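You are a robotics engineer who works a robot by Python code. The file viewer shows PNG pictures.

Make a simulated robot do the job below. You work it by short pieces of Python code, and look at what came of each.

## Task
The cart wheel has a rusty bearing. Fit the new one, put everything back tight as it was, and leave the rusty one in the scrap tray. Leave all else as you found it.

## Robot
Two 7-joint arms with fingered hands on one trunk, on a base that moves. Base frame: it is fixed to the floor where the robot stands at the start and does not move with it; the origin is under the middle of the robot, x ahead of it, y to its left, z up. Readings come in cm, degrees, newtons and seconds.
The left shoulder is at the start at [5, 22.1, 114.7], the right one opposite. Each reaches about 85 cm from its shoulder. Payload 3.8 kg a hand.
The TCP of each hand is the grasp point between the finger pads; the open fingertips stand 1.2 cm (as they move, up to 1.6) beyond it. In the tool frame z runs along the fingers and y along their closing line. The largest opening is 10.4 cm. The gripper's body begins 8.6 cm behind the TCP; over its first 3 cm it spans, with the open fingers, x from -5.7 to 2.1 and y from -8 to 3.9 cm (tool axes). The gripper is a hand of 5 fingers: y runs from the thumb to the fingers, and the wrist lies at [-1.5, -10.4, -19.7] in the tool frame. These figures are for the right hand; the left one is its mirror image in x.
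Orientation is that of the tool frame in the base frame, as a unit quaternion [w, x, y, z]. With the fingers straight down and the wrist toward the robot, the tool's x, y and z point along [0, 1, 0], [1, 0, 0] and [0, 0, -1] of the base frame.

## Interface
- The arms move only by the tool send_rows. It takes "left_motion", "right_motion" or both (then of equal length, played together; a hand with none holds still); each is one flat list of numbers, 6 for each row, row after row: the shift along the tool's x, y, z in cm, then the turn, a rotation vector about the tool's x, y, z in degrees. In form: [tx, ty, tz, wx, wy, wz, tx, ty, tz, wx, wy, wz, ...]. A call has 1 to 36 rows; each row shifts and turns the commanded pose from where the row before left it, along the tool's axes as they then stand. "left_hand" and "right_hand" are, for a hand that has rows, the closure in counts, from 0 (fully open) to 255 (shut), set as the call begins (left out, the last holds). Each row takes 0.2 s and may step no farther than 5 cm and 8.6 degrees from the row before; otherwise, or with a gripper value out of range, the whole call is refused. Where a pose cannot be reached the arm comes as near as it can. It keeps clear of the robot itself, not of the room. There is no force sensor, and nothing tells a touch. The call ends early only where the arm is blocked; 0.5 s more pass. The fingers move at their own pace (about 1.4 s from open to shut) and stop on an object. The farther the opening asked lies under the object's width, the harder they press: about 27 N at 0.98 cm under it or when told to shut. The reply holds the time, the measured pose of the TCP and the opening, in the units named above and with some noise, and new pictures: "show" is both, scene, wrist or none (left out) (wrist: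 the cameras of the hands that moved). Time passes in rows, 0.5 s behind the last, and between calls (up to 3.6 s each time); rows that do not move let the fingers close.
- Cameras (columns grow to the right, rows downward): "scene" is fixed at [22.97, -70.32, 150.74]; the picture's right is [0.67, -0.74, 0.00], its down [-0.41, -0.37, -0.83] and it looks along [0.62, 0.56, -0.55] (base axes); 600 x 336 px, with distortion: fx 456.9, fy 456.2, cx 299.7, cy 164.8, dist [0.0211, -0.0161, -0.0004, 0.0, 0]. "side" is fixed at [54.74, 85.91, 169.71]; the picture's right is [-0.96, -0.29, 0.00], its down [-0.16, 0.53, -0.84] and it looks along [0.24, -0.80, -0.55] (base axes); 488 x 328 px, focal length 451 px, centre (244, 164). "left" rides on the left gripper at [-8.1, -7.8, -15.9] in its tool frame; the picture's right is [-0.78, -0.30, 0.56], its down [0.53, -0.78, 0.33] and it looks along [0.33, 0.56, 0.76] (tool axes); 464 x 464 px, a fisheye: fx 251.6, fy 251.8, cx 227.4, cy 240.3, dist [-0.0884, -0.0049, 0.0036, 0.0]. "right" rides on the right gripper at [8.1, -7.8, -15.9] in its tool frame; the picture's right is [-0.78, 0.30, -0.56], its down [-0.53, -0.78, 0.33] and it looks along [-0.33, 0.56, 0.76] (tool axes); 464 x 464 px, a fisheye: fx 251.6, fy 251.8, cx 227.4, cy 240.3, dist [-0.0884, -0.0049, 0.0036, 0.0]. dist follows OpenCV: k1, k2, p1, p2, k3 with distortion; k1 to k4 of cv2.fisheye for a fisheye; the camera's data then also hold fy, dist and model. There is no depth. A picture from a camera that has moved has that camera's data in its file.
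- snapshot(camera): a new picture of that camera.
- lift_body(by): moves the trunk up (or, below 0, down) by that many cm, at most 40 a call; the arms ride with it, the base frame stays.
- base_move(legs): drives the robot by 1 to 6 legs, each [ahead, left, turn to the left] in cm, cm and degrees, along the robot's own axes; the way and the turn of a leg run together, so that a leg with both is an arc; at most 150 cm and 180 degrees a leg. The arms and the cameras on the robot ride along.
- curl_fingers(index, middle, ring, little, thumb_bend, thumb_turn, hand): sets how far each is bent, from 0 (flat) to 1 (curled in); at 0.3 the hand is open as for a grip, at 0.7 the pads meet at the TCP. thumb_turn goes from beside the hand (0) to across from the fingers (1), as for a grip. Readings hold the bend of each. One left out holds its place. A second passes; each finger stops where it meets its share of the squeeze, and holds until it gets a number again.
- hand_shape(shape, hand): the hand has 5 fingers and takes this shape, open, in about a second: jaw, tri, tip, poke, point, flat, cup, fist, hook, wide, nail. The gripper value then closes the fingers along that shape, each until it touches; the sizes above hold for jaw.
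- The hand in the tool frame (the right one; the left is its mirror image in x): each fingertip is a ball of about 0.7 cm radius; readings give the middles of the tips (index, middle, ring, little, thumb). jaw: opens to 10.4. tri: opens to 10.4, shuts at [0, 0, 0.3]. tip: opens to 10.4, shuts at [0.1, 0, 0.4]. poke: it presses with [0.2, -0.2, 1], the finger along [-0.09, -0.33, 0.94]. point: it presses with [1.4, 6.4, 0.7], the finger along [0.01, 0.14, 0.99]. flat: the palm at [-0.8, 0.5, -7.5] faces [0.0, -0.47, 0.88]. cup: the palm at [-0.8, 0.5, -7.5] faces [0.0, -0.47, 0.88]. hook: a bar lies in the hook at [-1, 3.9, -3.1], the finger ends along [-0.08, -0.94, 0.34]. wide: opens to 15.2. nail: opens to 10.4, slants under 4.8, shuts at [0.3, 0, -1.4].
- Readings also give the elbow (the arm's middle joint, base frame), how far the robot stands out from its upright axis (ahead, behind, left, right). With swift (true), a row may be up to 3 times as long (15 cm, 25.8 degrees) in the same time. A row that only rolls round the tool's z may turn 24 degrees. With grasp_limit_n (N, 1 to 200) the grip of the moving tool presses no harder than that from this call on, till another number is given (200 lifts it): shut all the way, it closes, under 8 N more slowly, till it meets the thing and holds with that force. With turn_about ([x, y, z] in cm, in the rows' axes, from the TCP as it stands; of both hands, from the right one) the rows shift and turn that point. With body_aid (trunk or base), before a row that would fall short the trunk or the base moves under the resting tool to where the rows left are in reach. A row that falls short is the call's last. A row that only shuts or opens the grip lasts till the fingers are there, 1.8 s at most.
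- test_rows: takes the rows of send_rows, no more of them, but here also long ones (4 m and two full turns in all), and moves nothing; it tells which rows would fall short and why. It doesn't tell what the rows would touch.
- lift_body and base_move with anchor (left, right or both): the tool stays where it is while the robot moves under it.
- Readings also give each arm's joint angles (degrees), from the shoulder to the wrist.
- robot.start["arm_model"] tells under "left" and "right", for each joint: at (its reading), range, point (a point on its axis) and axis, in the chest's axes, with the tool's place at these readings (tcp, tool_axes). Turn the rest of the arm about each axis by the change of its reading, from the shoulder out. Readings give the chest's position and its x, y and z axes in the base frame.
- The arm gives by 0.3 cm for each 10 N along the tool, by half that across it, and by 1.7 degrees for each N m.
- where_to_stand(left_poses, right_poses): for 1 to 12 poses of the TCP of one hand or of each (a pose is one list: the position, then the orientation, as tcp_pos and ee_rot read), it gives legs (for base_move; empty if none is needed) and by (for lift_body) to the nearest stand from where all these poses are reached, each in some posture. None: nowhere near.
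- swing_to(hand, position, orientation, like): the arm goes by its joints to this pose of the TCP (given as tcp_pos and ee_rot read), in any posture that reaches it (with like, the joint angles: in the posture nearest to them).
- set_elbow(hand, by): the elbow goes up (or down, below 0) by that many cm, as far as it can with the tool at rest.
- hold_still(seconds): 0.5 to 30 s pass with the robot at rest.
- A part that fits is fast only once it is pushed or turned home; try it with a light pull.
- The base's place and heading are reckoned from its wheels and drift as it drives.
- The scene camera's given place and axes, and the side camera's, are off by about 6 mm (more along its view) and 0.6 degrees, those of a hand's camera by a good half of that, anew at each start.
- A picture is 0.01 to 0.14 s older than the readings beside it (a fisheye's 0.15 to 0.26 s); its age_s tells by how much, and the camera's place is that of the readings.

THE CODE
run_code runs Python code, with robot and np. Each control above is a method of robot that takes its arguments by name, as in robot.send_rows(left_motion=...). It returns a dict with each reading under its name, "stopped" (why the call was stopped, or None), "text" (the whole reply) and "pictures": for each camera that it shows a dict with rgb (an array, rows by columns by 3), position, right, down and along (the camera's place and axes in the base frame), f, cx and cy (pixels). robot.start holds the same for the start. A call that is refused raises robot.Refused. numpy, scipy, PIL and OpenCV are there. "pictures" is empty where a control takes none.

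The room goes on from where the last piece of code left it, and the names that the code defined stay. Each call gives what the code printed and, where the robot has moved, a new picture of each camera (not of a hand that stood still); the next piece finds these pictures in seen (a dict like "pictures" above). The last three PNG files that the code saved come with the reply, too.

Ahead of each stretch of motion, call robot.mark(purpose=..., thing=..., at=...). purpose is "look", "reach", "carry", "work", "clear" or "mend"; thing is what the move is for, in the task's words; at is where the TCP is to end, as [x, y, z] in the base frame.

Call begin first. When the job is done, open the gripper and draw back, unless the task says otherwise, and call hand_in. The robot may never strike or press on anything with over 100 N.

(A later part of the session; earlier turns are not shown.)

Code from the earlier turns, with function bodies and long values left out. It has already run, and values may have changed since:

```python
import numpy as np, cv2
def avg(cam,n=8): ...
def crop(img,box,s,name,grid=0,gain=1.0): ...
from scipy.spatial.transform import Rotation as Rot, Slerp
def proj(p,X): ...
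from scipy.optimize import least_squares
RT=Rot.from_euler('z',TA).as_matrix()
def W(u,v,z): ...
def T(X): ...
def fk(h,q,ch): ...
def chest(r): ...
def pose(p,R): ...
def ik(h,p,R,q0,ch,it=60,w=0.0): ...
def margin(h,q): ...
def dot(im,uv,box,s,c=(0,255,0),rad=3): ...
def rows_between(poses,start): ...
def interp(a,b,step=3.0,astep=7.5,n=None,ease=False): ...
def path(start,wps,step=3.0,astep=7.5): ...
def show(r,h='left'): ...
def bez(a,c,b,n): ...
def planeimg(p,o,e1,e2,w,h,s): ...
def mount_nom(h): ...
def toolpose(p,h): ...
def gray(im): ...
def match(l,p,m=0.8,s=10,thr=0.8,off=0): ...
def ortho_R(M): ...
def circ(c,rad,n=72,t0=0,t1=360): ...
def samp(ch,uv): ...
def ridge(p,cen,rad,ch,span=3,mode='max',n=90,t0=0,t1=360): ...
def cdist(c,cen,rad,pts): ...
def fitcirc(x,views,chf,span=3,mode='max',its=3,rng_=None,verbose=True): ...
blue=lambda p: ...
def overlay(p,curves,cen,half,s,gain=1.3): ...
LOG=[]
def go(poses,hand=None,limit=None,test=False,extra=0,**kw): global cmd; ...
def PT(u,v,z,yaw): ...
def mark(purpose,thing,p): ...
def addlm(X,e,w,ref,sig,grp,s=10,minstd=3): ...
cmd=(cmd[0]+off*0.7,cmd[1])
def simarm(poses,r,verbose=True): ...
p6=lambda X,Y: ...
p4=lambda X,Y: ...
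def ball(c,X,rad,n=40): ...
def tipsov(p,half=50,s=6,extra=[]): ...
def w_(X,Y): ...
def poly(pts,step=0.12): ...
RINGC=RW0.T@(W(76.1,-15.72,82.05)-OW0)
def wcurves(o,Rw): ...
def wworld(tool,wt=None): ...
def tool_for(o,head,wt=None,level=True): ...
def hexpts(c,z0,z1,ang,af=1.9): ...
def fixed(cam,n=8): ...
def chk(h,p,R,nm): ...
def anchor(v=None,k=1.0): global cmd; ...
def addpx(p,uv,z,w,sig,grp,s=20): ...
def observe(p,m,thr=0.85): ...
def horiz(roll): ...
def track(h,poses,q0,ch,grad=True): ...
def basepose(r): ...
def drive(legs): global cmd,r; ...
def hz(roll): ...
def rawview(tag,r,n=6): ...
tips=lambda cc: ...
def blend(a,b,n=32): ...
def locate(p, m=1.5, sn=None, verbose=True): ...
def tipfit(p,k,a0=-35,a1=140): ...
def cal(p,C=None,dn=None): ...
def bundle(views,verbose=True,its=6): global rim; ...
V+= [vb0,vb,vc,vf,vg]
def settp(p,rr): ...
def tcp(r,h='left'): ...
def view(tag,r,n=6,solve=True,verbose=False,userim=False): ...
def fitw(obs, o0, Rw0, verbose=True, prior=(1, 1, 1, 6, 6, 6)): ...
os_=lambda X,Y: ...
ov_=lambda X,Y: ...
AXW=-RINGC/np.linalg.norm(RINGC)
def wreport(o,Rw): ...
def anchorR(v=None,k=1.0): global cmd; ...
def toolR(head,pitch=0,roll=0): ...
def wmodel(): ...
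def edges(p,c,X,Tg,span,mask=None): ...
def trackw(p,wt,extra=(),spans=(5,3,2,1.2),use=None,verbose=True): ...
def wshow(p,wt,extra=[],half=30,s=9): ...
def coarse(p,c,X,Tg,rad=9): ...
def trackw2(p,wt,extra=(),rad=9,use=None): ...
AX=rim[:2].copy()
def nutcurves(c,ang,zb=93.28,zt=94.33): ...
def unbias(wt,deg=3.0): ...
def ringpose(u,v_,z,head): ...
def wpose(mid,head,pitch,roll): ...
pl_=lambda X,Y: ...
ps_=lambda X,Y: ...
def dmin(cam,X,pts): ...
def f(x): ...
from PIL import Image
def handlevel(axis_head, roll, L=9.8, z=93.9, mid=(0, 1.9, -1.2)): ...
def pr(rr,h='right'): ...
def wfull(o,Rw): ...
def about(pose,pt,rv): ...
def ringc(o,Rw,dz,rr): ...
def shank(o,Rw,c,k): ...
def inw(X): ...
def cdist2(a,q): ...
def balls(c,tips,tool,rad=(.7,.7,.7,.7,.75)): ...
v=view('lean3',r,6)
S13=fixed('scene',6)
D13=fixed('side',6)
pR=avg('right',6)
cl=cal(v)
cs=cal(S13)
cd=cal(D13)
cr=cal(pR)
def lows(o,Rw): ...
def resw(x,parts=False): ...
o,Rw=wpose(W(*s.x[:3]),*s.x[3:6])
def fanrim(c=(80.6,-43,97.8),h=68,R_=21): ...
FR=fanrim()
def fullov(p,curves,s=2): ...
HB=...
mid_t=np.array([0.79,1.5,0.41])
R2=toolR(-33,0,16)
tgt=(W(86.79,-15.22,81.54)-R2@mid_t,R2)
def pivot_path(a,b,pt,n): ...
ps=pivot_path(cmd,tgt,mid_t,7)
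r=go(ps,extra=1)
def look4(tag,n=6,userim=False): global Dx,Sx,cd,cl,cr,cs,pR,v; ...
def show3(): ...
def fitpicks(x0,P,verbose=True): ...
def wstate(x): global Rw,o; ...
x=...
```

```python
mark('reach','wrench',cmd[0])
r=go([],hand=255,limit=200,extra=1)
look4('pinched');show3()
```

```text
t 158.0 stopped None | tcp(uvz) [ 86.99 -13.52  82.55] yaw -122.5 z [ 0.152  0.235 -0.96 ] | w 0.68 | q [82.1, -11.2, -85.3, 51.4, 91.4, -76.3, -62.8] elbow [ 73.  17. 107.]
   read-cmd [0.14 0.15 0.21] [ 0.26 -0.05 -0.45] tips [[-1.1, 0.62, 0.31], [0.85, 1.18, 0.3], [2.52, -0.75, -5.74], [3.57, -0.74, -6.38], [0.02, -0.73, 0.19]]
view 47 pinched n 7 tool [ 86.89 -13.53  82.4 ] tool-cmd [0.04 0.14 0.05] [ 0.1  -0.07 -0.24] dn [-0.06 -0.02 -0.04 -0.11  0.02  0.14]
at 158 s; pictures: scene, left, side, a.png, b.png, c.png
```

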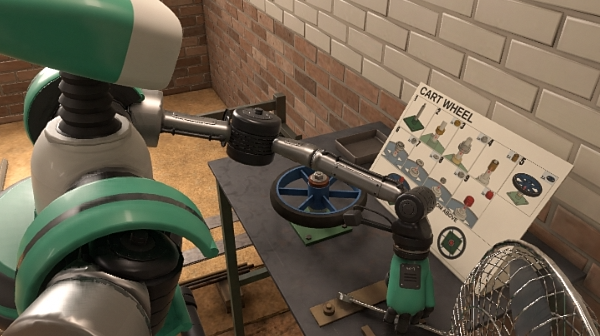

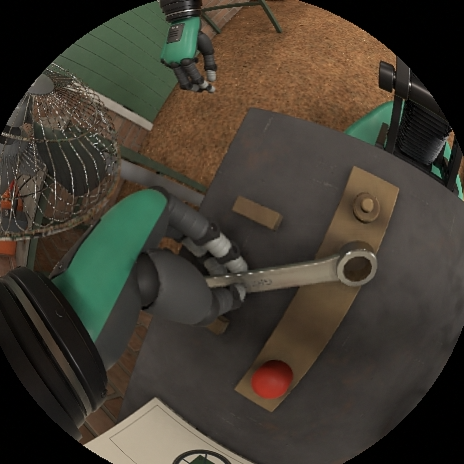

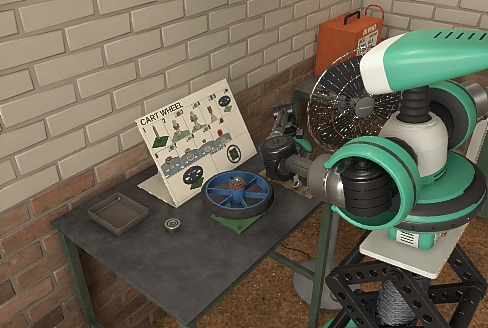

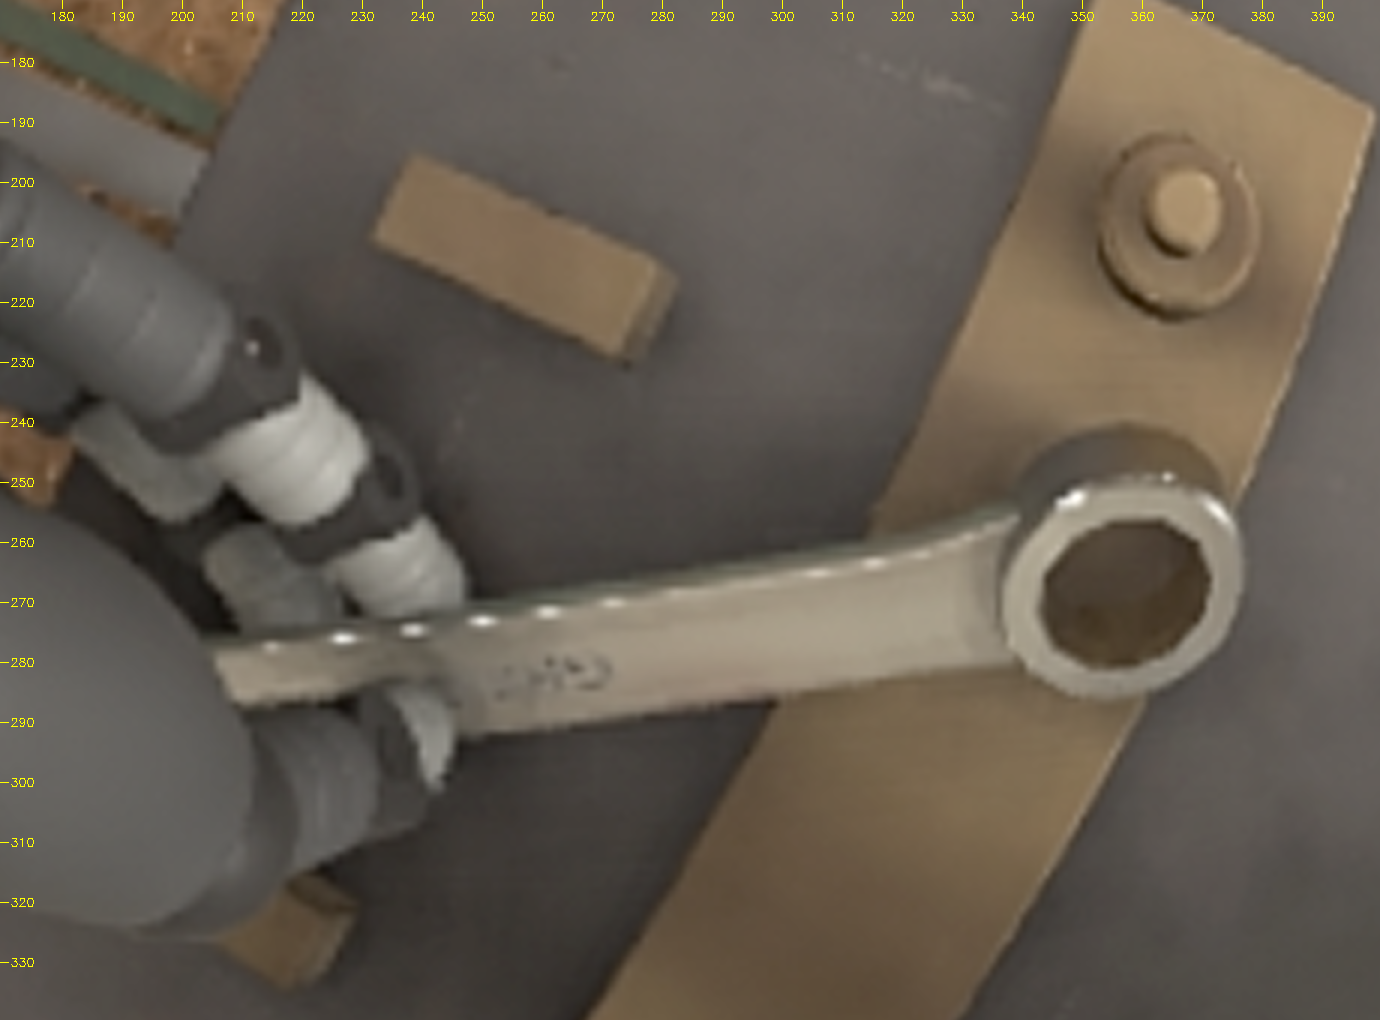

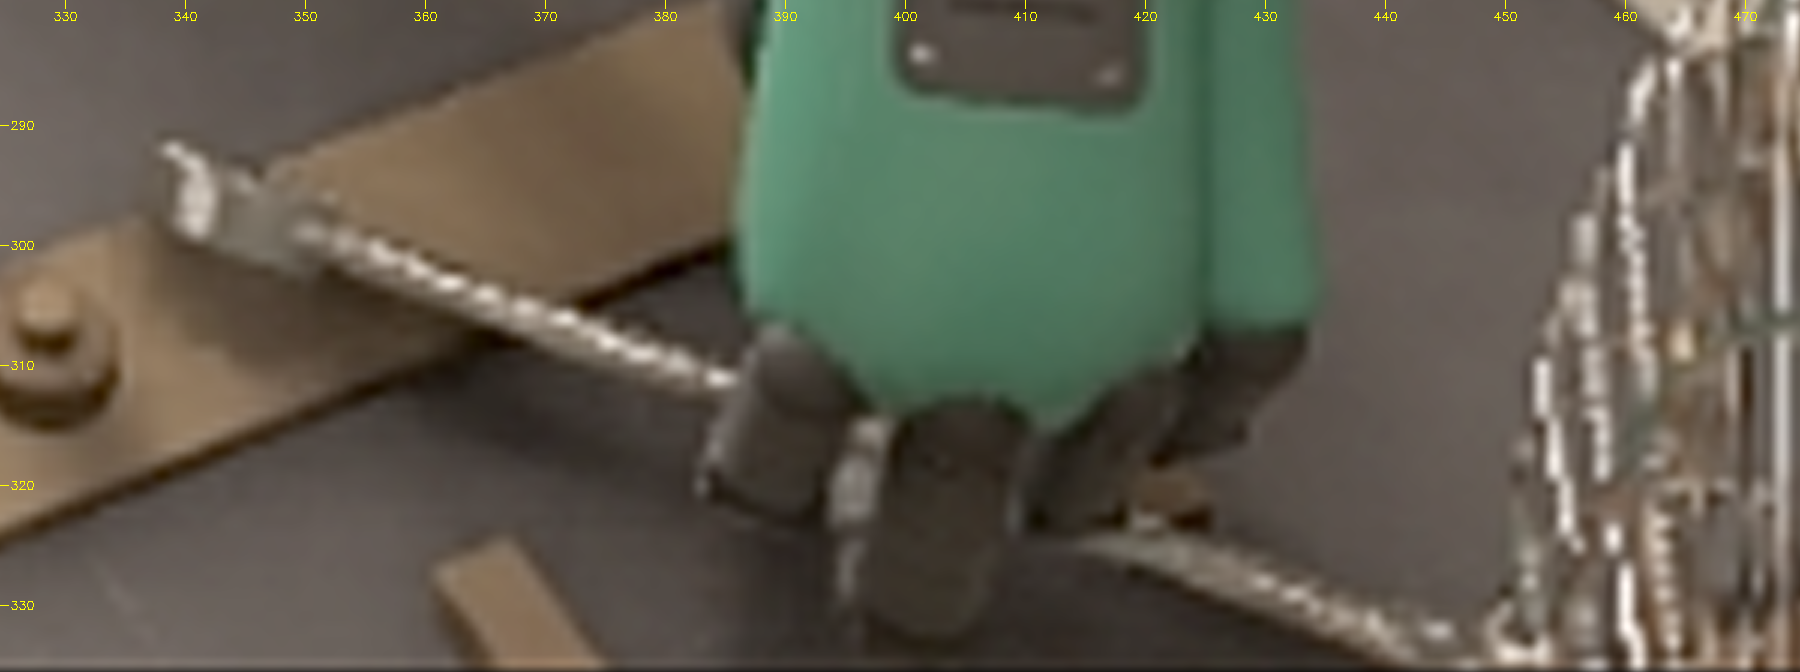

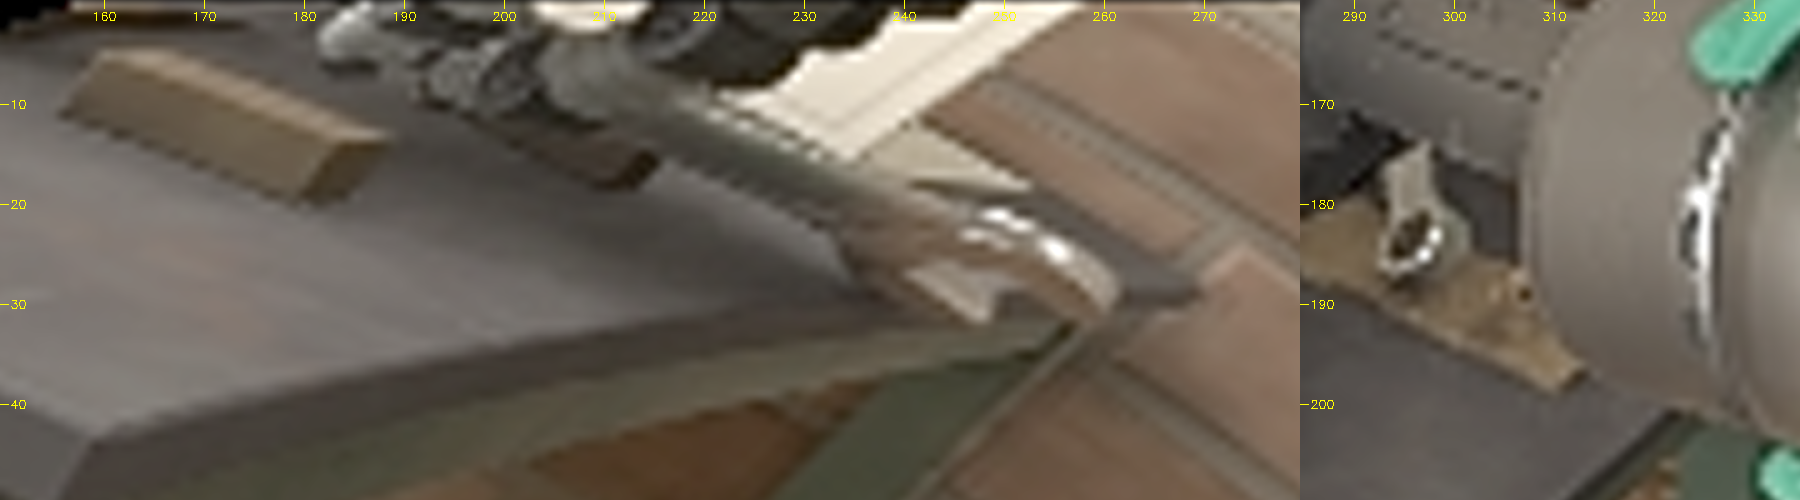

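```python
ps=[(cmd[0]+[0,0,dz],cmd[1]) for dz in(0.3,0.7,1.1,1.5)]
mark('carry','wrench',ps[-1][0])
r=go(ps,extra=3)
look4('lifted');show3()
```

```text
t 159.6 stopped None | tcp(uvz) [ 86.82 -13.46  83.83] yaw -122.7 z [ 0.15   0.235 -0.96 ] | w 0.34 | q [83.2, -10.9, -84.2, 52.5, 91.7, -77.6, -61.9] elbow [ 73.  17. 108.]
   read-cmd [-0.03  0.22 -0.02] [ 0.21 -0.13 -0.27] tips [[-0.89, 0.56, 0.41], [0.98, 0.98, 0.27], [2.39, -0.44, -6.57], [3.69, -0.56, -7.07], [0.02, -0.73, 0.19]]
view 48 lifted n 7 tool [ 86.9  -13.56  83.87] tool-cmd [0.05 0.11 0.03] [ 0.19 -0.07 -0.24] dn [ 0.03 -0.05  0.03  0.02  0.1   0.02]
at 160 s; pictures: scene, left, side, a.png, b.png, c.png
```

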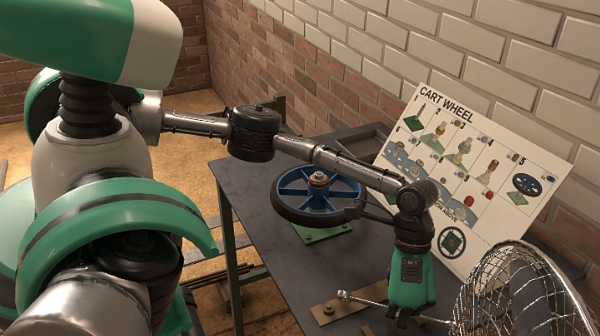

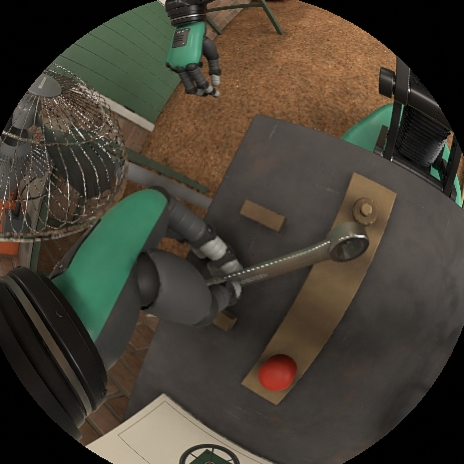

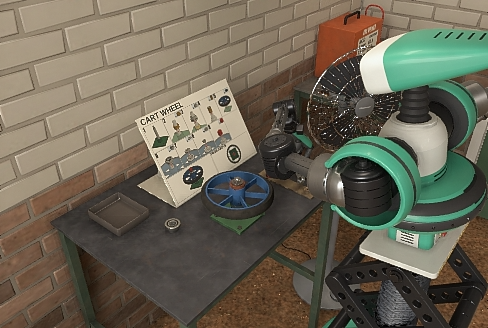

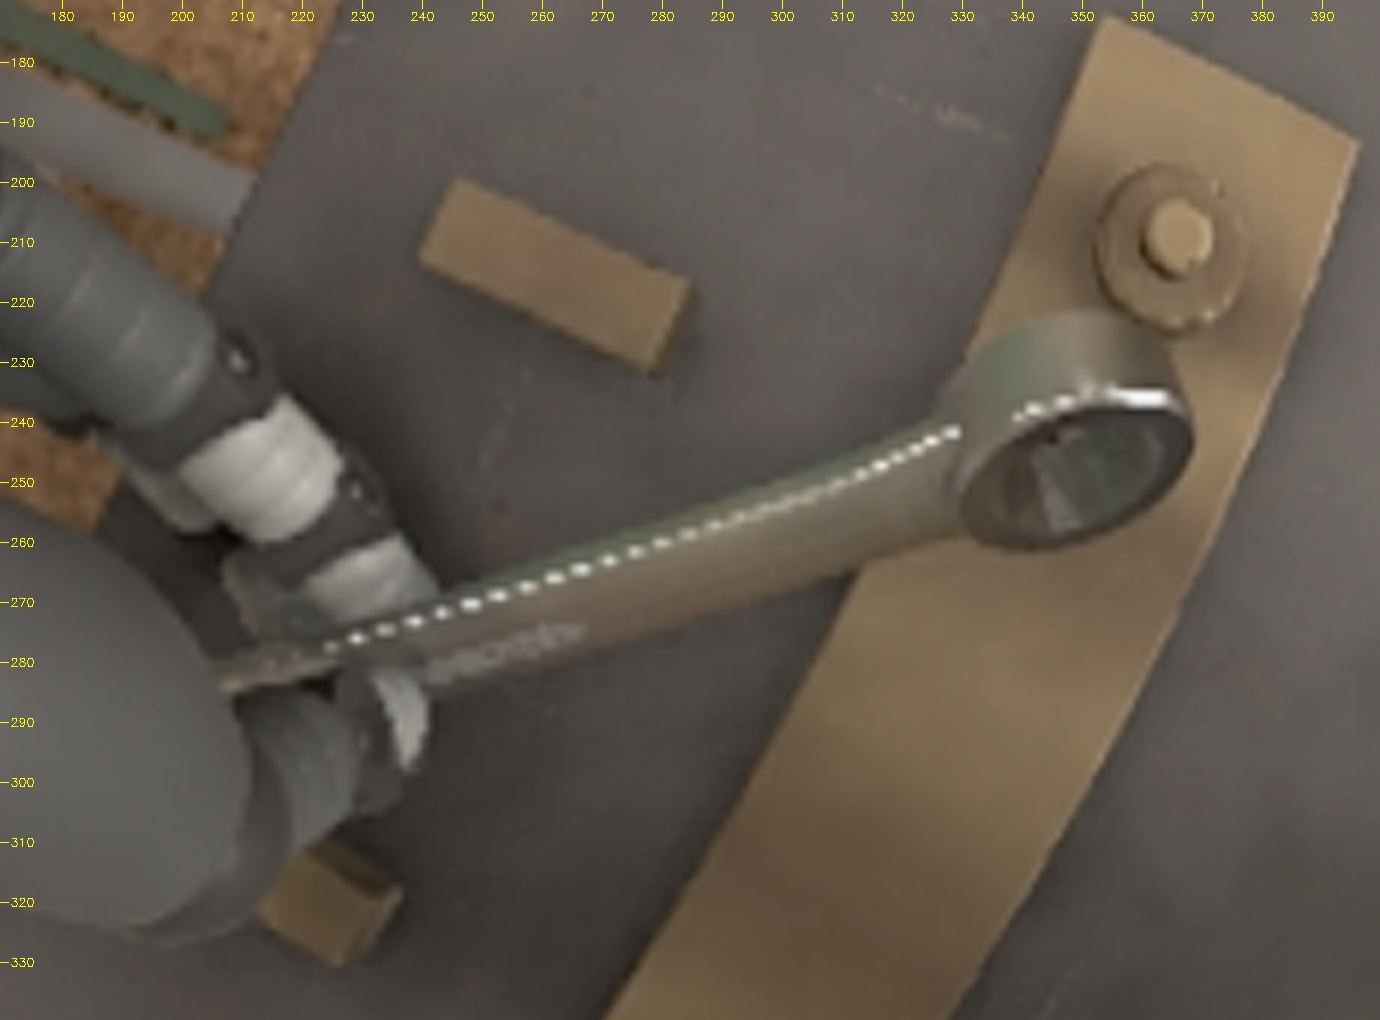

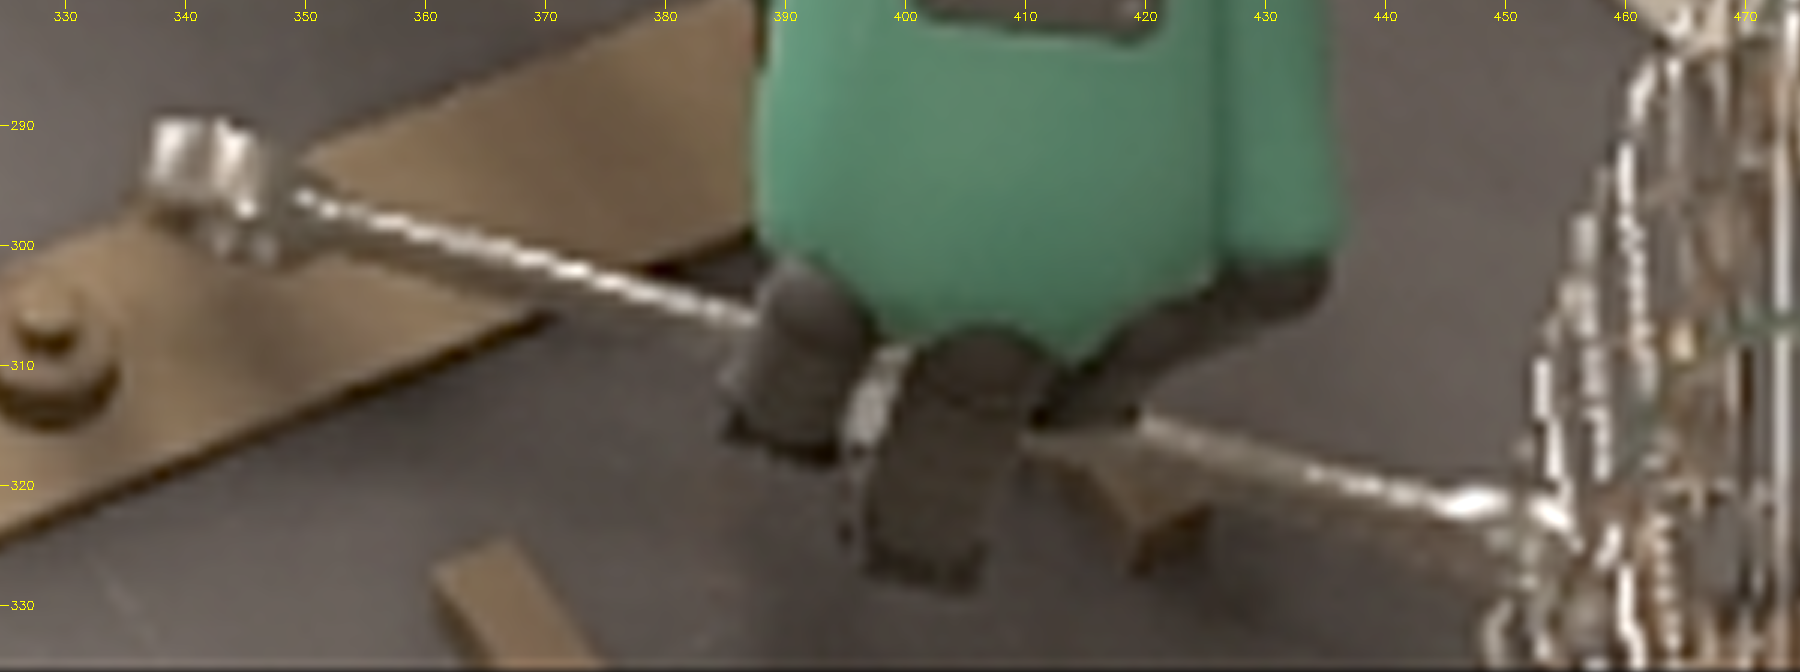

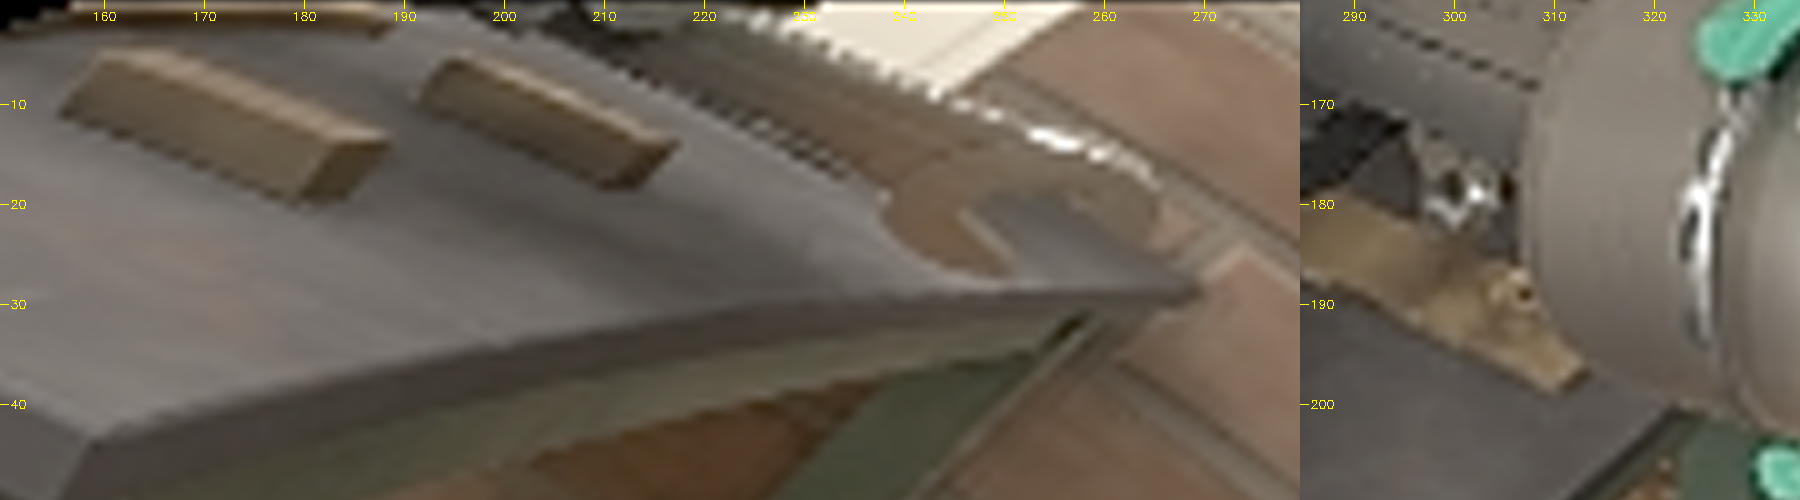

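```python
x=fitpicks([87.5,-14,83.5,-45,-3,-68],dict(lo=[(329.7,254),(368.7,242),(345,261.2),(352,235.5)],lb=[(352,221.3),(335,226.5),(362,225.5)],ls1=[(250,266.3),(290,253.3)],ls2=[(250,283.3),(290,271)],sr=(343.3,295.5),ss=[(365,301.7),(385,307),(425,318),(440,322)],d=(299.5,178.8),r=[(264.5,21.5),(250.5,26)]))
wstate(x)
```

```text
[ 8.773e+01 -1.431e+01  8.352e+01 -4.568e+01 -3.000e-02 -6.082e+01] {'lo': [0.4, 0.4, -0.1, 1.4], 'lb': [-0.1, -0.5, 0.5], 'ls1': [-0.8, -0.6], 'ls2': [0.4, 0.4], 'sr': [1.5, 0.3], 'ss': [-0.5, -0.1, 0.1, 0.4], 'd': [-0.9, 0.8], 'r': [-0.6, -0.3, 1.3, -1.0]}
seat [ 94.84 -21.09  83.7 ] ring [80.78 -6.7  83.72] heading -45.7 pitch -0.1 roll(left up) -60.8 slot -38.9
mid in tool [1.1  0.27 0.29] axis [ 0.97  0.22 -0.06] n [ 0.2  -0.95 -0.23] lows [array([ 95.2 , -21.01,  81.51]), array([80.7 , -6.76, 81.95])]
index [ 8.41 -0.16 -0.69] [ 85.92 -13.44  83.32]
middle [10.33 -0.18 -0.69] [ 87.26 -14.82  83.34]
thumb [ 9.03 -0.    0.77] [ 87.33 -12.94  83.9 ]
at 160 s; pictures: a.png, b.png
```

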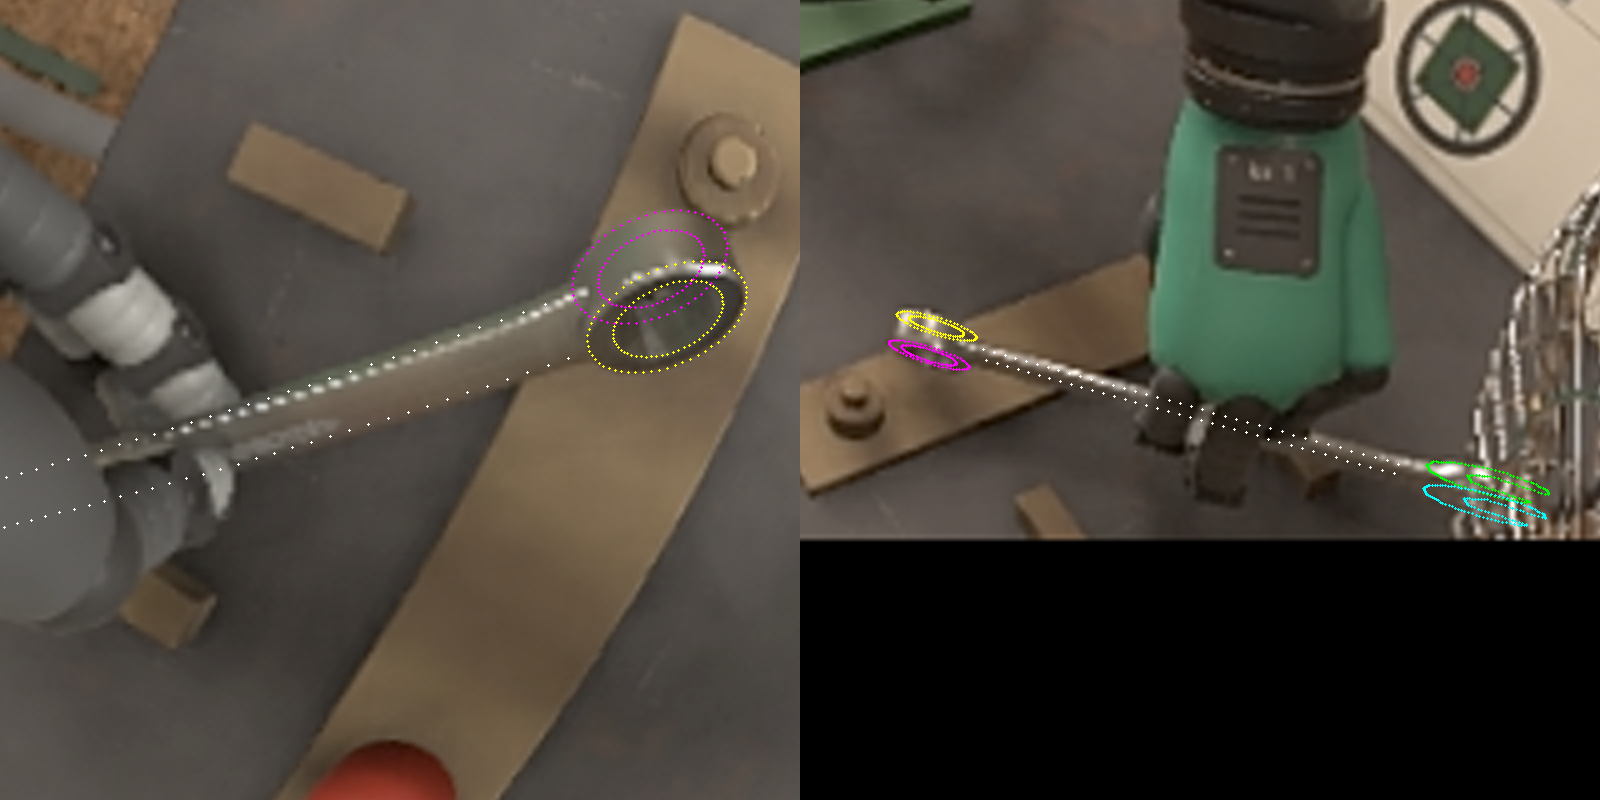

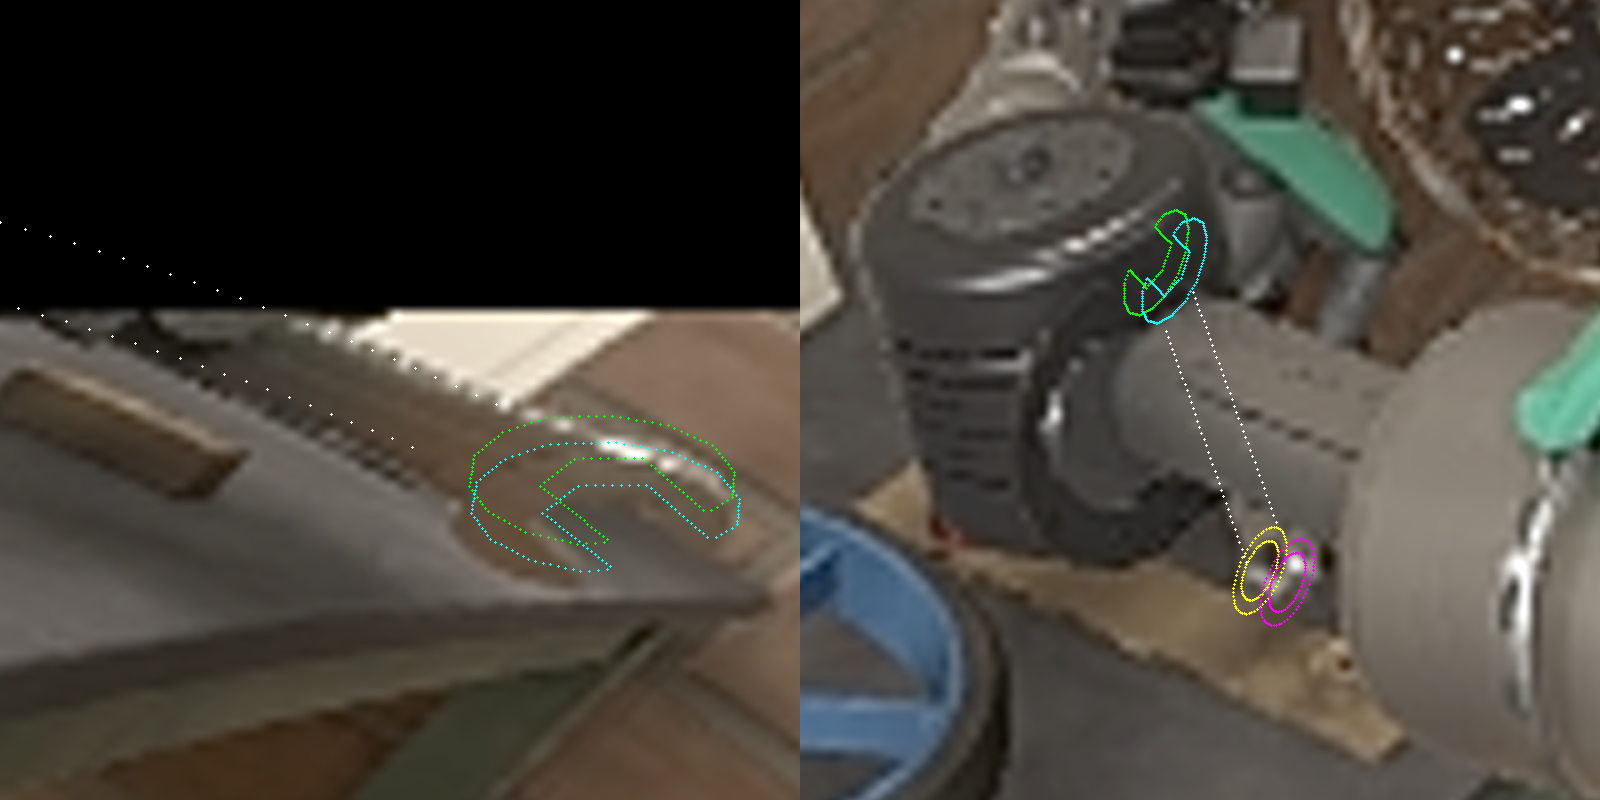

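```python
x[5]=-64;o,Rw=wpose(W(*x[:3]),*x[3:6]);t,R=cl['tool'];WT=(R.T@(o-t),R.T@Rw)
anchorR(V[-1],0.5)
cmdR=tcp(r,'right')
def go2(L=None,Rr=None,lh=None,rh=None,limit=None,test=False,extra=0,**kw):
    global cmd,cmdR,r
    a={}
    n=max(len(L or []),len(Rr or []))+extra
    if L is not None:a['left_motion']=rows_between(L,cmd)+[0.]*6*(n-len(L))
    if Rr is not None:a['right_motion']=rows_between(Rr,cmdR)+[0.]*6*(n-len(Rr))
    if test:print(n,'rows:',robot.test_rows(**a)['text'][:400]);return
    if lh is not None:a['left_hand']=int(lh)
    if rh is not None:a['right_hand']=int(rh)
    if limit is not None:a['grasp_limit_n']=limit
    r=robot.send_rows(**a,**kw)
    if L:cmd=L[-1]
    if Rr:cmdR=Rr[-1]
    LOG.append((cmd,r))
    for h,c_,on in(('left',cmd,L),('right',cmdR,Rr)):
        if on is not None:
            show(r,h);t,R=tcp(r,h);tp=r[h+'_fingertips'];print('   read-cmd',T(t-c_[0]).round(2),np.degrees(Rot.from_matrix(c_[1].T@R).as_rotvec()).round(2),'tips',tp[0],tp[1],tp[4])
    if r['stopped']:print(r['text'])
    return r
def wtool(slot,back=0,ztop=94.35,pitch=0,side=0,roll=0,wt=None):
    # tool pose that puts the jaw's seat 'back' cm behind the axle along the slot; pitch>0: handle up
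    wt=wt or WT;Rw=RT@Rot.from_euler('ZYX',[slot,pitch,roll],degrees=True).as_matrix();a=np.radians(slot)
    o=W(AX[0]-back*np.cos(a)-side*np.sin(a),AX[1]-back*np.sin(a)+side*np.cos(a),ztop);R=Rw@wt[1].T;return o-R@wt[0],R
def spline(keys,n):
    # keys: poses; smooth path through them, n poses evenly spaced in a blend of way and turn
    from scipy.interpolate import PchipInterpolator,CubicSpline
    from scipy.spatial.transform import RotationSpline
    d=[max(np.linalg.norm(b[0]-a[0])/3.5,np.degrees(Rot.from_matrix(a[1].T@b[1]).magnitude())/7.5) for a,b in zip(keys[:-1],keys[1:])];s=np.r_[0,np.cumsum(d)]
    cp=CubicSpline(s,[k[0] for k in keys],bc_type='natural');rs=RotationSpline(s,Rot.from_matrix([k[1] for k in keys]))
    f=np.arange(1,n+1)/n;e=1.5/n;w=np.minimum(1,np.minimum(f-.5/n+e*.3,1-f+.5/n+e*.3)/e);f=np.cumsum(w)/w.sum()
    return [(cp(q),rs(q).as_matrix()) for q in np.clip(f*s[-1],0,s[-1])]
def stepmax(ps,c0):
    ro=np.array(rows_between(ps,c0)).reshape(-1,6);return np.linalg.norm(ro[:,:3],axis=1).max().round(1),np.linalg.norm(ro[:,3:],axis=1).max().round(1)
def sim(h,ps,r,every=4):
    q=np.array(r[h+'_joint angles'],float);ch=chest(r);out=[]
    for i,(p,R) in enumerate(ps):
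        q,e=ik(h,p,R,q,ch);P_=fk(h,q,ch)[3];out.append((T(P_[1]),T(P_[3]),T(P_[5]),T(p)))
        if every and(i%every==every-1 or i==len(ps)-1 or e>0.1):print(i,T(p).round(0),'m %.0f e %.1f'%(margin(h,q),e),q.round(0),'el',T(P_[3]).round(0),'wr',T(P_[5]).round(0))
    return out
fin=wtool(180,3.0,96.5,3)
print('fin',T(fin[0]).round(1),(RT.T@fin[1]).round(2))
keys=[cmd,(W(89,-9,92),toolR(-40,0,18)),(W(94,2,100),toolR(-75,0,28)),(W(98,12,101),toolR(-135,-6,55)),fin]
psL=spline(keys,28);print(stepmax(psL,cmd));sL=sim('left',psL,r)
for p_,R_ in psL[::3]:
    o_,Rw_=wworld((p_,R_));print('seat',T(o_).round(0),'ring',T(o_+Rw_@RINGC).round(0),'fan %.1f'%np.linalg.norm((p_+HB@R_.T)[:,None]-FR[None],axis=2).min())
go2(psL,test=True)
```

```text
fin [101.4  15.   96.8] [[-0.98 -0.12 -0.16]
 [ 0.14  0.21 -0.97]
 [ 0.15 -0.97 -0.19]]
(np.float64(3.2), np.float64(7.9))
3 [89. -8. 93.] m 20 e 0.0 [ 92.  -3. -79.  60.  96. -90. -70.] el [ 75.  21. 112.] wr [ 93.  -6. 115.]
7 [93.  0. 99.] m 13 e 0.0 [  99.    6.  -78.   65.   97. -102.  -97.] el [ 75.  26. 116.] wr [ 95.  -1. 122.]
11 [ 96.   7. 102.] m 12 e 0.0 [ 102.   18.  -80.   80.   90. -103. -124.] el [ 75.  32. 117.] wr [ 92.   5. 124.]
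15 [ 97.  10. 102.] m 21 e 0.0 [ 101.   33.  -81.   97.   82.  -94. -147.] el [ 72.  39. 116.] wr [ 89.  11. 122.]
19 [ 98.  13. 101.] m 0 e 1.6 [ 115.   47. -103.  103.   93.  -67. -172.] el [ 67.  45. 121.] wr [ 89.  20. 120.]
20 [ 99.  13. 100.] m 0 e 3.5 [ 114.   50. -103.  106.   91.  -64. -172.] el [ 66.  46. 120.] wr [ 88.  21. 119.]
21 [ 99.  13. 100.] m 0 e 6.1 [ 119.   52. -110.  108.   91.  -58. -172.] el [ 65.  47. 121.] wr [ 87.  23. 118.]
22 [99. 14. 99.] m 0 e 10.9 [ 131.   54. -125.  110.   92.  -49. -172.] el [ 63.  48. 124.] wr [ 87.  26. 117.]
23 [100.  14.  99.] m 0 e 13.2 [ 141.   52. -140.  112.   91.  -37. -172.] el [ 62.  47. 126.] wr [ 86.  27. 116.]
24 [100.  14.  98.] m 0 e 26.2 [ 164.   54. -147.  119.   89.  -17. -172.] el [ 56.  48. 131.] wr [ 81.  28. 125.]
25 [101.  15.  98.] m 0 e 13.1 [ 136.   41. -147.  113.   82.  -12. -172.] el [ 66.  44. 127.] wr [ 85.  24. 109.]
26 [101.  15.  97.] m 0 e 14.9 [ 133.   43. -147.  111.   76.   -6. -172.] el [ 66.  44. 126.] wr [ 85.  25. 107.]
27 [101.  15.  97.] m 0 e 16.8 [ 132.   44. -147.  112.   73.   -5. -172.] el [ 66.  45. 125.] wr [ 85.  26. 106.]
seat [ 95. -20.  85.] ring [81. -6. 86.] fan 3.1
seat [ 96. -17.  93.] ring [85. -0. 93.] fan 7.1
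seat [ 96. -12.  98.] ring [90.  7. 98.] fan 14.0
seat [ 94.  -7. 100.] ring [ 96.  13. 101.] fan 21.5
seat [ 92.  -2. 100.] ring [101.  16. 103.] fan 27.9
seat [91.  2. 99.] ring [103.  17. 104.] fan 33.4
seat [89.  6. 98.] ring [106.  17. 103.] fan 38.1
seat [89. 10. 98.] ring [108.  16. 101.] fan 42.3
seat [89. 14. 98.] ring [109.  14.  99.] fan 45.9
seat [91. 17. 96.] ring [110.  12.  98.] fan 48.6
28 rows: left hand would fall short: row 21, 22, 23, 24, 25, 26, 27, 28 (row 21: joint 7 at its end (1 is at the shoulder); short by 0.6 cm and 6.0 degrees; another posture of the arm reaches the last pose; with body_aid the robot looks for a place from which the rows are in reach)
left fingertips at the last pose, as now bent (base frame): [[99.7, -26.0, 95.8], [98.2, -24.9, 95.7], [100.5, -18.7, 98.6], [
at 160 s; pictures: scene, side
```

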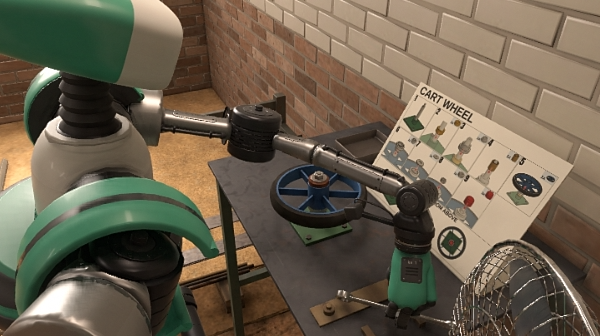

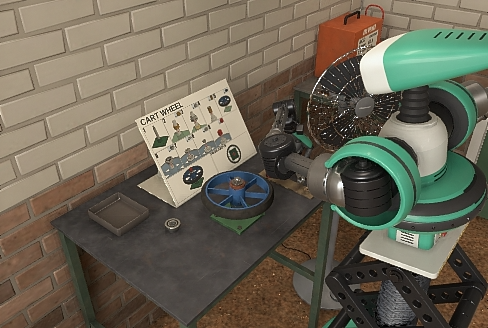

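```python
keys=[cmd,(W(88,-10,90.5),toolR(-18,0,13)),(W(91,-1,99),toolR(40,0,5)),(W(96,8,101),toolR(105,-4,20)),fin]
psL=spline(keys,34);print(stepmax(psL,cmd));sL=sim('left',psL,r,3)
for p_,R_ in psL[::3]:
    o_,Rw_=wworld((p_,R_));print('seat',T(o_).round(0),'ring',T(o_+Rw_@RINGC).round(0),'fan %.1f'%np.linalg.norm((p_+HB@R_.T)[:,None]-FR[None],axis=2).min())
print('sweep');sw=[wtool(180+d,0,94.35,3) for d in range(0,91,10)];sim('left',psL+sw,r,0)
q=np.array(r['left_joint angles'],float);ch=chest(r)
for i,(p_,R_) in enumerate(psL+sw):
    q,e=ik('left',p_,R_,q,ch)
    if i>=len(psL):print(10*(i-len(psL)),q.round(0),'%.1f'%e,T(fk('left',q,ch)[3][3]).round(0))
go2(psL,test=True)
```

```text
(np.float64(3.3), np.float64(7.2))
2 [ 88. -10.  91.] m 26 e 0.0 [ 88.   3. -79.  70.  93. -77. -42.] el [ 75.  24. 110.] wr [ 91.  -4. 113.]
5 [89. -6. 96.] m 38 e 0.0 [ 90.  15. -76.  83.  90. -74. -20.] el [ 75.  30. 112.] wr [ 90.   1. 117.]
8 [90. -3. 98.] m 44 e 0.0 [ 92.  23. -76.  94.  83. -71.   4.] el [ 74.  34. 113.] wr [ 88.   5. 119.]
11 [91. -0. 99.] m 42 e 0.0 [ 94.  28. -78. 100.  74. -73.  29.] el [ 73.  37. 114.] wr [ 86.   7. 120.]
14 [ 93.   3. 100.] m 35 e 0.0 [ 97.  29. -79. 100.  69. -80.  49.] el [ 73.  37. 115.] wr [ 86.   8. 121.]
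17 [ 95.   6. 101.] m 27 e 0.0 [ 98.  28. -78.  94.  70. -88.  63.] el [ 73.  37. 116.] wr [ 89.   8. 122.]
20 [ 96.   8. 101.] m 20 e 0.0 [ 98.  27. -77.  85.  75. -95.  74.] el [ 73.  36. 116.] wr [ 93.  10. 123.]
23 [ 98.  10. 101.] m 17 e 0.0 [ 96.  27. -74.  75.  82. -98.  81.] el [ 73.  36. 115.] wr [ 97.  15. 123.]
26 [ 99.  12. 100.] m 16 e 0.0 [ 93.  27. -70.  64.  90. -99.  87.] el [ 73.  36. 113.] wr [101.  20. 120.]
29 [100.  13.  98.] m 16 e 0.0 [ 88.  28. -66.  55.  98. -99.  94.] el [ 73.  37. 111.] wr [104.  26. 117.]
32 [101.  15.  97.] m 18 e 0.0 [ 83.  30. -61.  50. 107. -97. 103.] el [ 72.  38. 109.] wr [104.  31. 112.]
33 [101.  15.  97.] m 19 e 0.0 [ 81.  30. -60.  49. 108. -96. 105.] el [ 72.  38. 109.] wr [104.  32. 111.]
seat [ 96. -20.  86.] ring [81. -6. 86.] fan 3.6
seat [ 99. -12.  93.] ring [80. -4. 93.] fan 9.6
seat [100.  -5.  97.] ring [80. -4. 96.] fan 13.7
seat [101.   2.  99.] ring [82. -5. 98.] fan 17.2
seat [100.   8. 100.] ring [85. -5. 99.] fan 21.5
seat [ 98.  14. 100.] ring [ 89.  -4. 100.] fan 26.6
seat [ 96.  17. 100.] ring [ 93.  -2. 101.] fan 32.2
seat [ 94.  20. 100.] ring [ 98.  -0. 102.] fan 37.5
seat [93. 20. 98.] ring [102.   3. 102.] fan 42.1
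seat [91. 20. 97.] ring [105.   6. 101.] fan 45.7
seat [91. 19. 96.] ring [108.   9. 100.] fan 48.2
seat [91. 17. 96.] ring [110.  12.  98.] fan 48.6
sweep
0 [ 75.  37. -59.  63. 109. -92. 109.] 0.0 [ 70.  41. 107.]
10 [ 72.  44. -58.  72. 110. -85. 118.] 0.0 [ 67.  44. 106.]
20 [ 68.  51. -56.  82. 109. -77. 127.] 0.0 [ 64.  47. 106.]
30 [ 64.  59. -55.  91. 108. -69. 137.] 0.0 [ 62.  49. 107.]
40 [ 61.  66. -55. 100. 105. -60. 148.] 0.0 [ 59.  51. 108.]
50 [ 59.  73. -56. 108. 100. -52. 161.] 0.0 [ 56.  53. 109.]
60 [ 140.   73. -147.  116.  108.  -29.  172.] 0.1 [ 55.  53. 119.]
70 [ 140.   81. -147.  118.  106.  -30.  172.] 2.9 [ 52.  54. 117.]
80 [-16. 146.  -6. 132. 146.  12. 172.] 0.0 [ 59.  42. 136.]
90 [-14. 147.  -8. 138. 164.  19. 162.] 0.9 [ 58.  42. 136.]
34 rows: every row is in reach
left fingertips at the last pose, as now bent (base frame): [[99.7, -26.0, 95.8], [98.2, -24.9, 95.7], [100.5, -18.7, 98.6], [99.7, -17.7, 99.1], [99.0, -25.6, 97.3]]
at 160 s; pictures: scene, side
```

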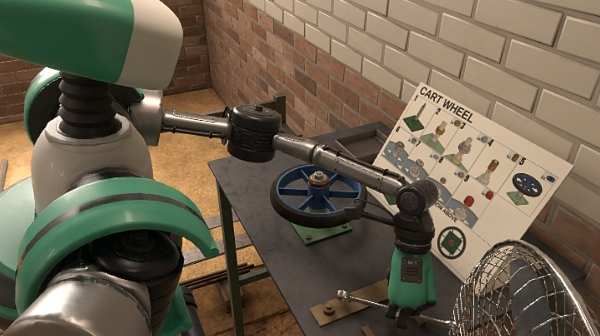

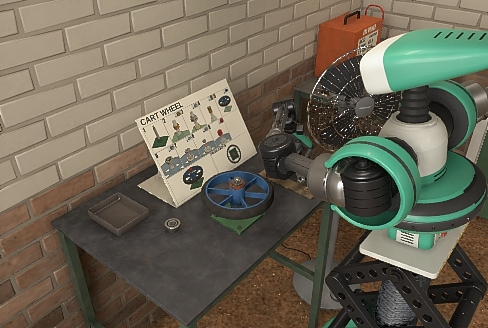

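```python
fin=wtool(180,3.2,97.3,3);keys[-1]=fin
psL=spline(keys,34);sL=sim('left',psL,r,0)
print(T(cmdR[0]),(RT.T@cmdR[1]).round(2))
keysR=[cmdR,PT(64,-30,80,30),PT(68,-21,87,55),PT(77,-8,94,40),PT(79.5,6.5,97.5,0)]
psR=spline(keysR,20);print(stepmax(psR,cmdR));sR=sim('right',psR,r,2)
HBR=np.vstack([HB*[-1,1,1],[(8.1,-7.8,-15.9),(10,-9,-18),(0,3,1),(0,-3,1)]])
def fandist(X):
    c=W(80.6,-43,97.8);n=RT@np.array([-.927,.375,0]);d=X-c;a=d@n;rr_=np.linalg.norm(d-a[:,None]*n,axis=1)
    return np.hypot(np.maximum(np.abs(a)-7*np.sqrt(np.clip(1-(rr_/21.5)**2,0,1)),0),np.maximum(rr_-21,0)).min()
def tabdist(X):
    U=np.array([T(a) for a in X]);return np.sqrt(np.maximum(71.35-U[:,0],0)**2+np.maximum(-21.3-U[:,1],0)**2+np.maximum(U[:,2]-80.2,0)**2).min()
for i,(p_,R_) in enumerate(psR[::2]):
    X=p_+HBR@R_.T;el,wr=sR[2*i][1:3];A=np.array([W(*(el+(wr-el)*k)) for k in np.linspace(0,1,8)]);print(T(p_).round(0),'fan hand %.1f arm %.1f table %.1f'%(fandist(X),fandist(A),tabdist(X)))
psR2=[cmdR]*14+psR
def armgap(a,b):
    pa=np.vstack([np.linspace(a[i],a[i+1],12) for i in range(3)]);pb=np.vstack([np.linspace(b[i],b[i+1],12) for i in range(3)]);return np.linalg.norm(pa[:,None]-pb[None],axis=2).min()
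print([round(armgap(sL[14+i],sR[i])) for i in range(20)])
go2(psL,psR2,test=True)
```

```text
[ 60.94292855 -36.48317348  71.98922566] [[ 0.  1. -0.]
 [ 1. -0. -0.]
 [-0. -0. -1.]]
(np.float64(3.4), np.float64(7.9))
1 [ 62. -34.  75.] m 7 e 0.0 [  63.  122. -118.  137.  -21.  -11.   86.] el [ 34. -45. 121.] wr [ 52. -38.  95.]
3 [ 63. -31.  79.] m 2 e 0.0 [ 47. 123. -98. 142. -16.  -4.  81.] el [ 37. -45. 125.] wr [ 55. -37.  98.]
5 [ 65. -27.  82.] m 0 e 0.7 [ 27. 126. -72. 144.   2.   5.  66.] el [ 42. -44. 129.] wr [ 59. -36. 102.]
6 [ 66. -25.  84.] m 0 e 1.3 [  9. 131. -52. 144.  35.  11.  38.] el [ 47. -42. 132.] wr [ 61. -35. 103.]
7 [ 67. -22.  86.] m 0 e 1.9 [-10. 147. -35. 144.  66.  26.  18.] el [ 55. -36. 136.] wr [ 64. -33. 105.]
8 [ 69. -20.  88.] m 0 e 2.3 [ -8. 147. -27. 144.  58.  23.  30.] el [ 55. -36. 137.] wr [ 66. -31. 106.]
9 [ 71. -17.  89.] m 0 e 2.4 [ -7. 147. -19. 144.  54.  19.  42.] el [ 55. -35. 137.] wr [ 68. -28. 108.]
10 [ 72. -15.  91.] m 0 e 2.4 [ -6. 147. -11. 144.  54.  14.  52.] el [ 55. -35. 138.] wr [ 70. -25. 110.]
11 [ 74. -12.  92.] m 0 e 2.5 [ -6. 147.  -3. 144.  58.   8.  57.] el [ 55. -35. 138.] wr [ 71. -22. 112.]
12 [ 76. -10.  93.] m 0 e 0.9 [ -9. 144.   8. 144.  81.  -8.  42.] el [ 56. -36. 137.] wr [ 71. -19. 113.]
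13 [77. -8. 94.] m 0 e 0.5 [-16. 137.  21. 144.  69. -23.  60.] el [ 57. -38. 134.] wr [ 71. -15. 114.]
15 [79. -3. 96.] m 2 e 0.0 [-26. 144.  40. 142.  65. -39.  87.] el [ 62. -34. 134.] wr [ 70.  -9. 115.]
17 [79.  2. 97.] m 0 e 0.0 [-52. 147.  68. 135.  66. -70.  97.] el [ 69. -32. 127.] wr [ 69.  -1. 116.]
18 [79.  5. 97.] m 0 e 1.5 [-66. 147.  94. 132.  57. -94.  94.] el [ 71. -32. 122.] wr [ 68.   1. 123.]
19 [79.  6. 98.] m 0 e 3.4 [-66. 147.  95. 133.  58. -95.  99.] el [ 71. -32. 122.] wr [ 68.   1. 123.]
[ 61. -36.  73.] fan hand 10.1 arm 22.8 table 13.2
[ 63. -33.  77.] fan hand 7.9 arm 20.7 table 10.8
[ 64. -29.  81.] fan hand 7.2 arm 18.3 table 8.0
[ 66. -25.  84.] fan hand 8.2 arm 14.2 table 4.7
[ 69. -20.  88.] fan hand 9.3 arm 11.8 table 6.7
[ 72. -15.  91.] fan hand 10.7 arm 12.8 table 9.6
[ 76. -10.  93.] fan hand 13.3 arm 18.5 table 12.0
[78. -5. 95.] fan hand 16.2 arm 22.6 table 13.7
[79. -0. 96.] fan hand 20.0 arm 23.2 table 15.0
[79.  5. 97.] fan hand 24.0 arm 13.7 table 16.0
[44, 44, 44, 44, 44, 44, 44, 44, 43, 40, 38, 35, 33, 30, 29, 27, 26, 25, 24, 24]
34 rows: right hand would fall short: row 20, 21, 22, 23, 24, 25, 26, 27, 28, 29, 30, 31, 32, 33, 34 (row 20: joint 4 at its end (1 is at the shoulder); short by 2.9 cm and 8.0 degrees; the last pose is in reach with the trunk moved by 5.0 cm; with body_aid the robot looks for a place from which the rows are in reach)
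left fingertips at the last pose, as now bent (base frame): [[99.9, -26.1, 96.6], [98.4,
at 160 s; pictures: scene, side
```

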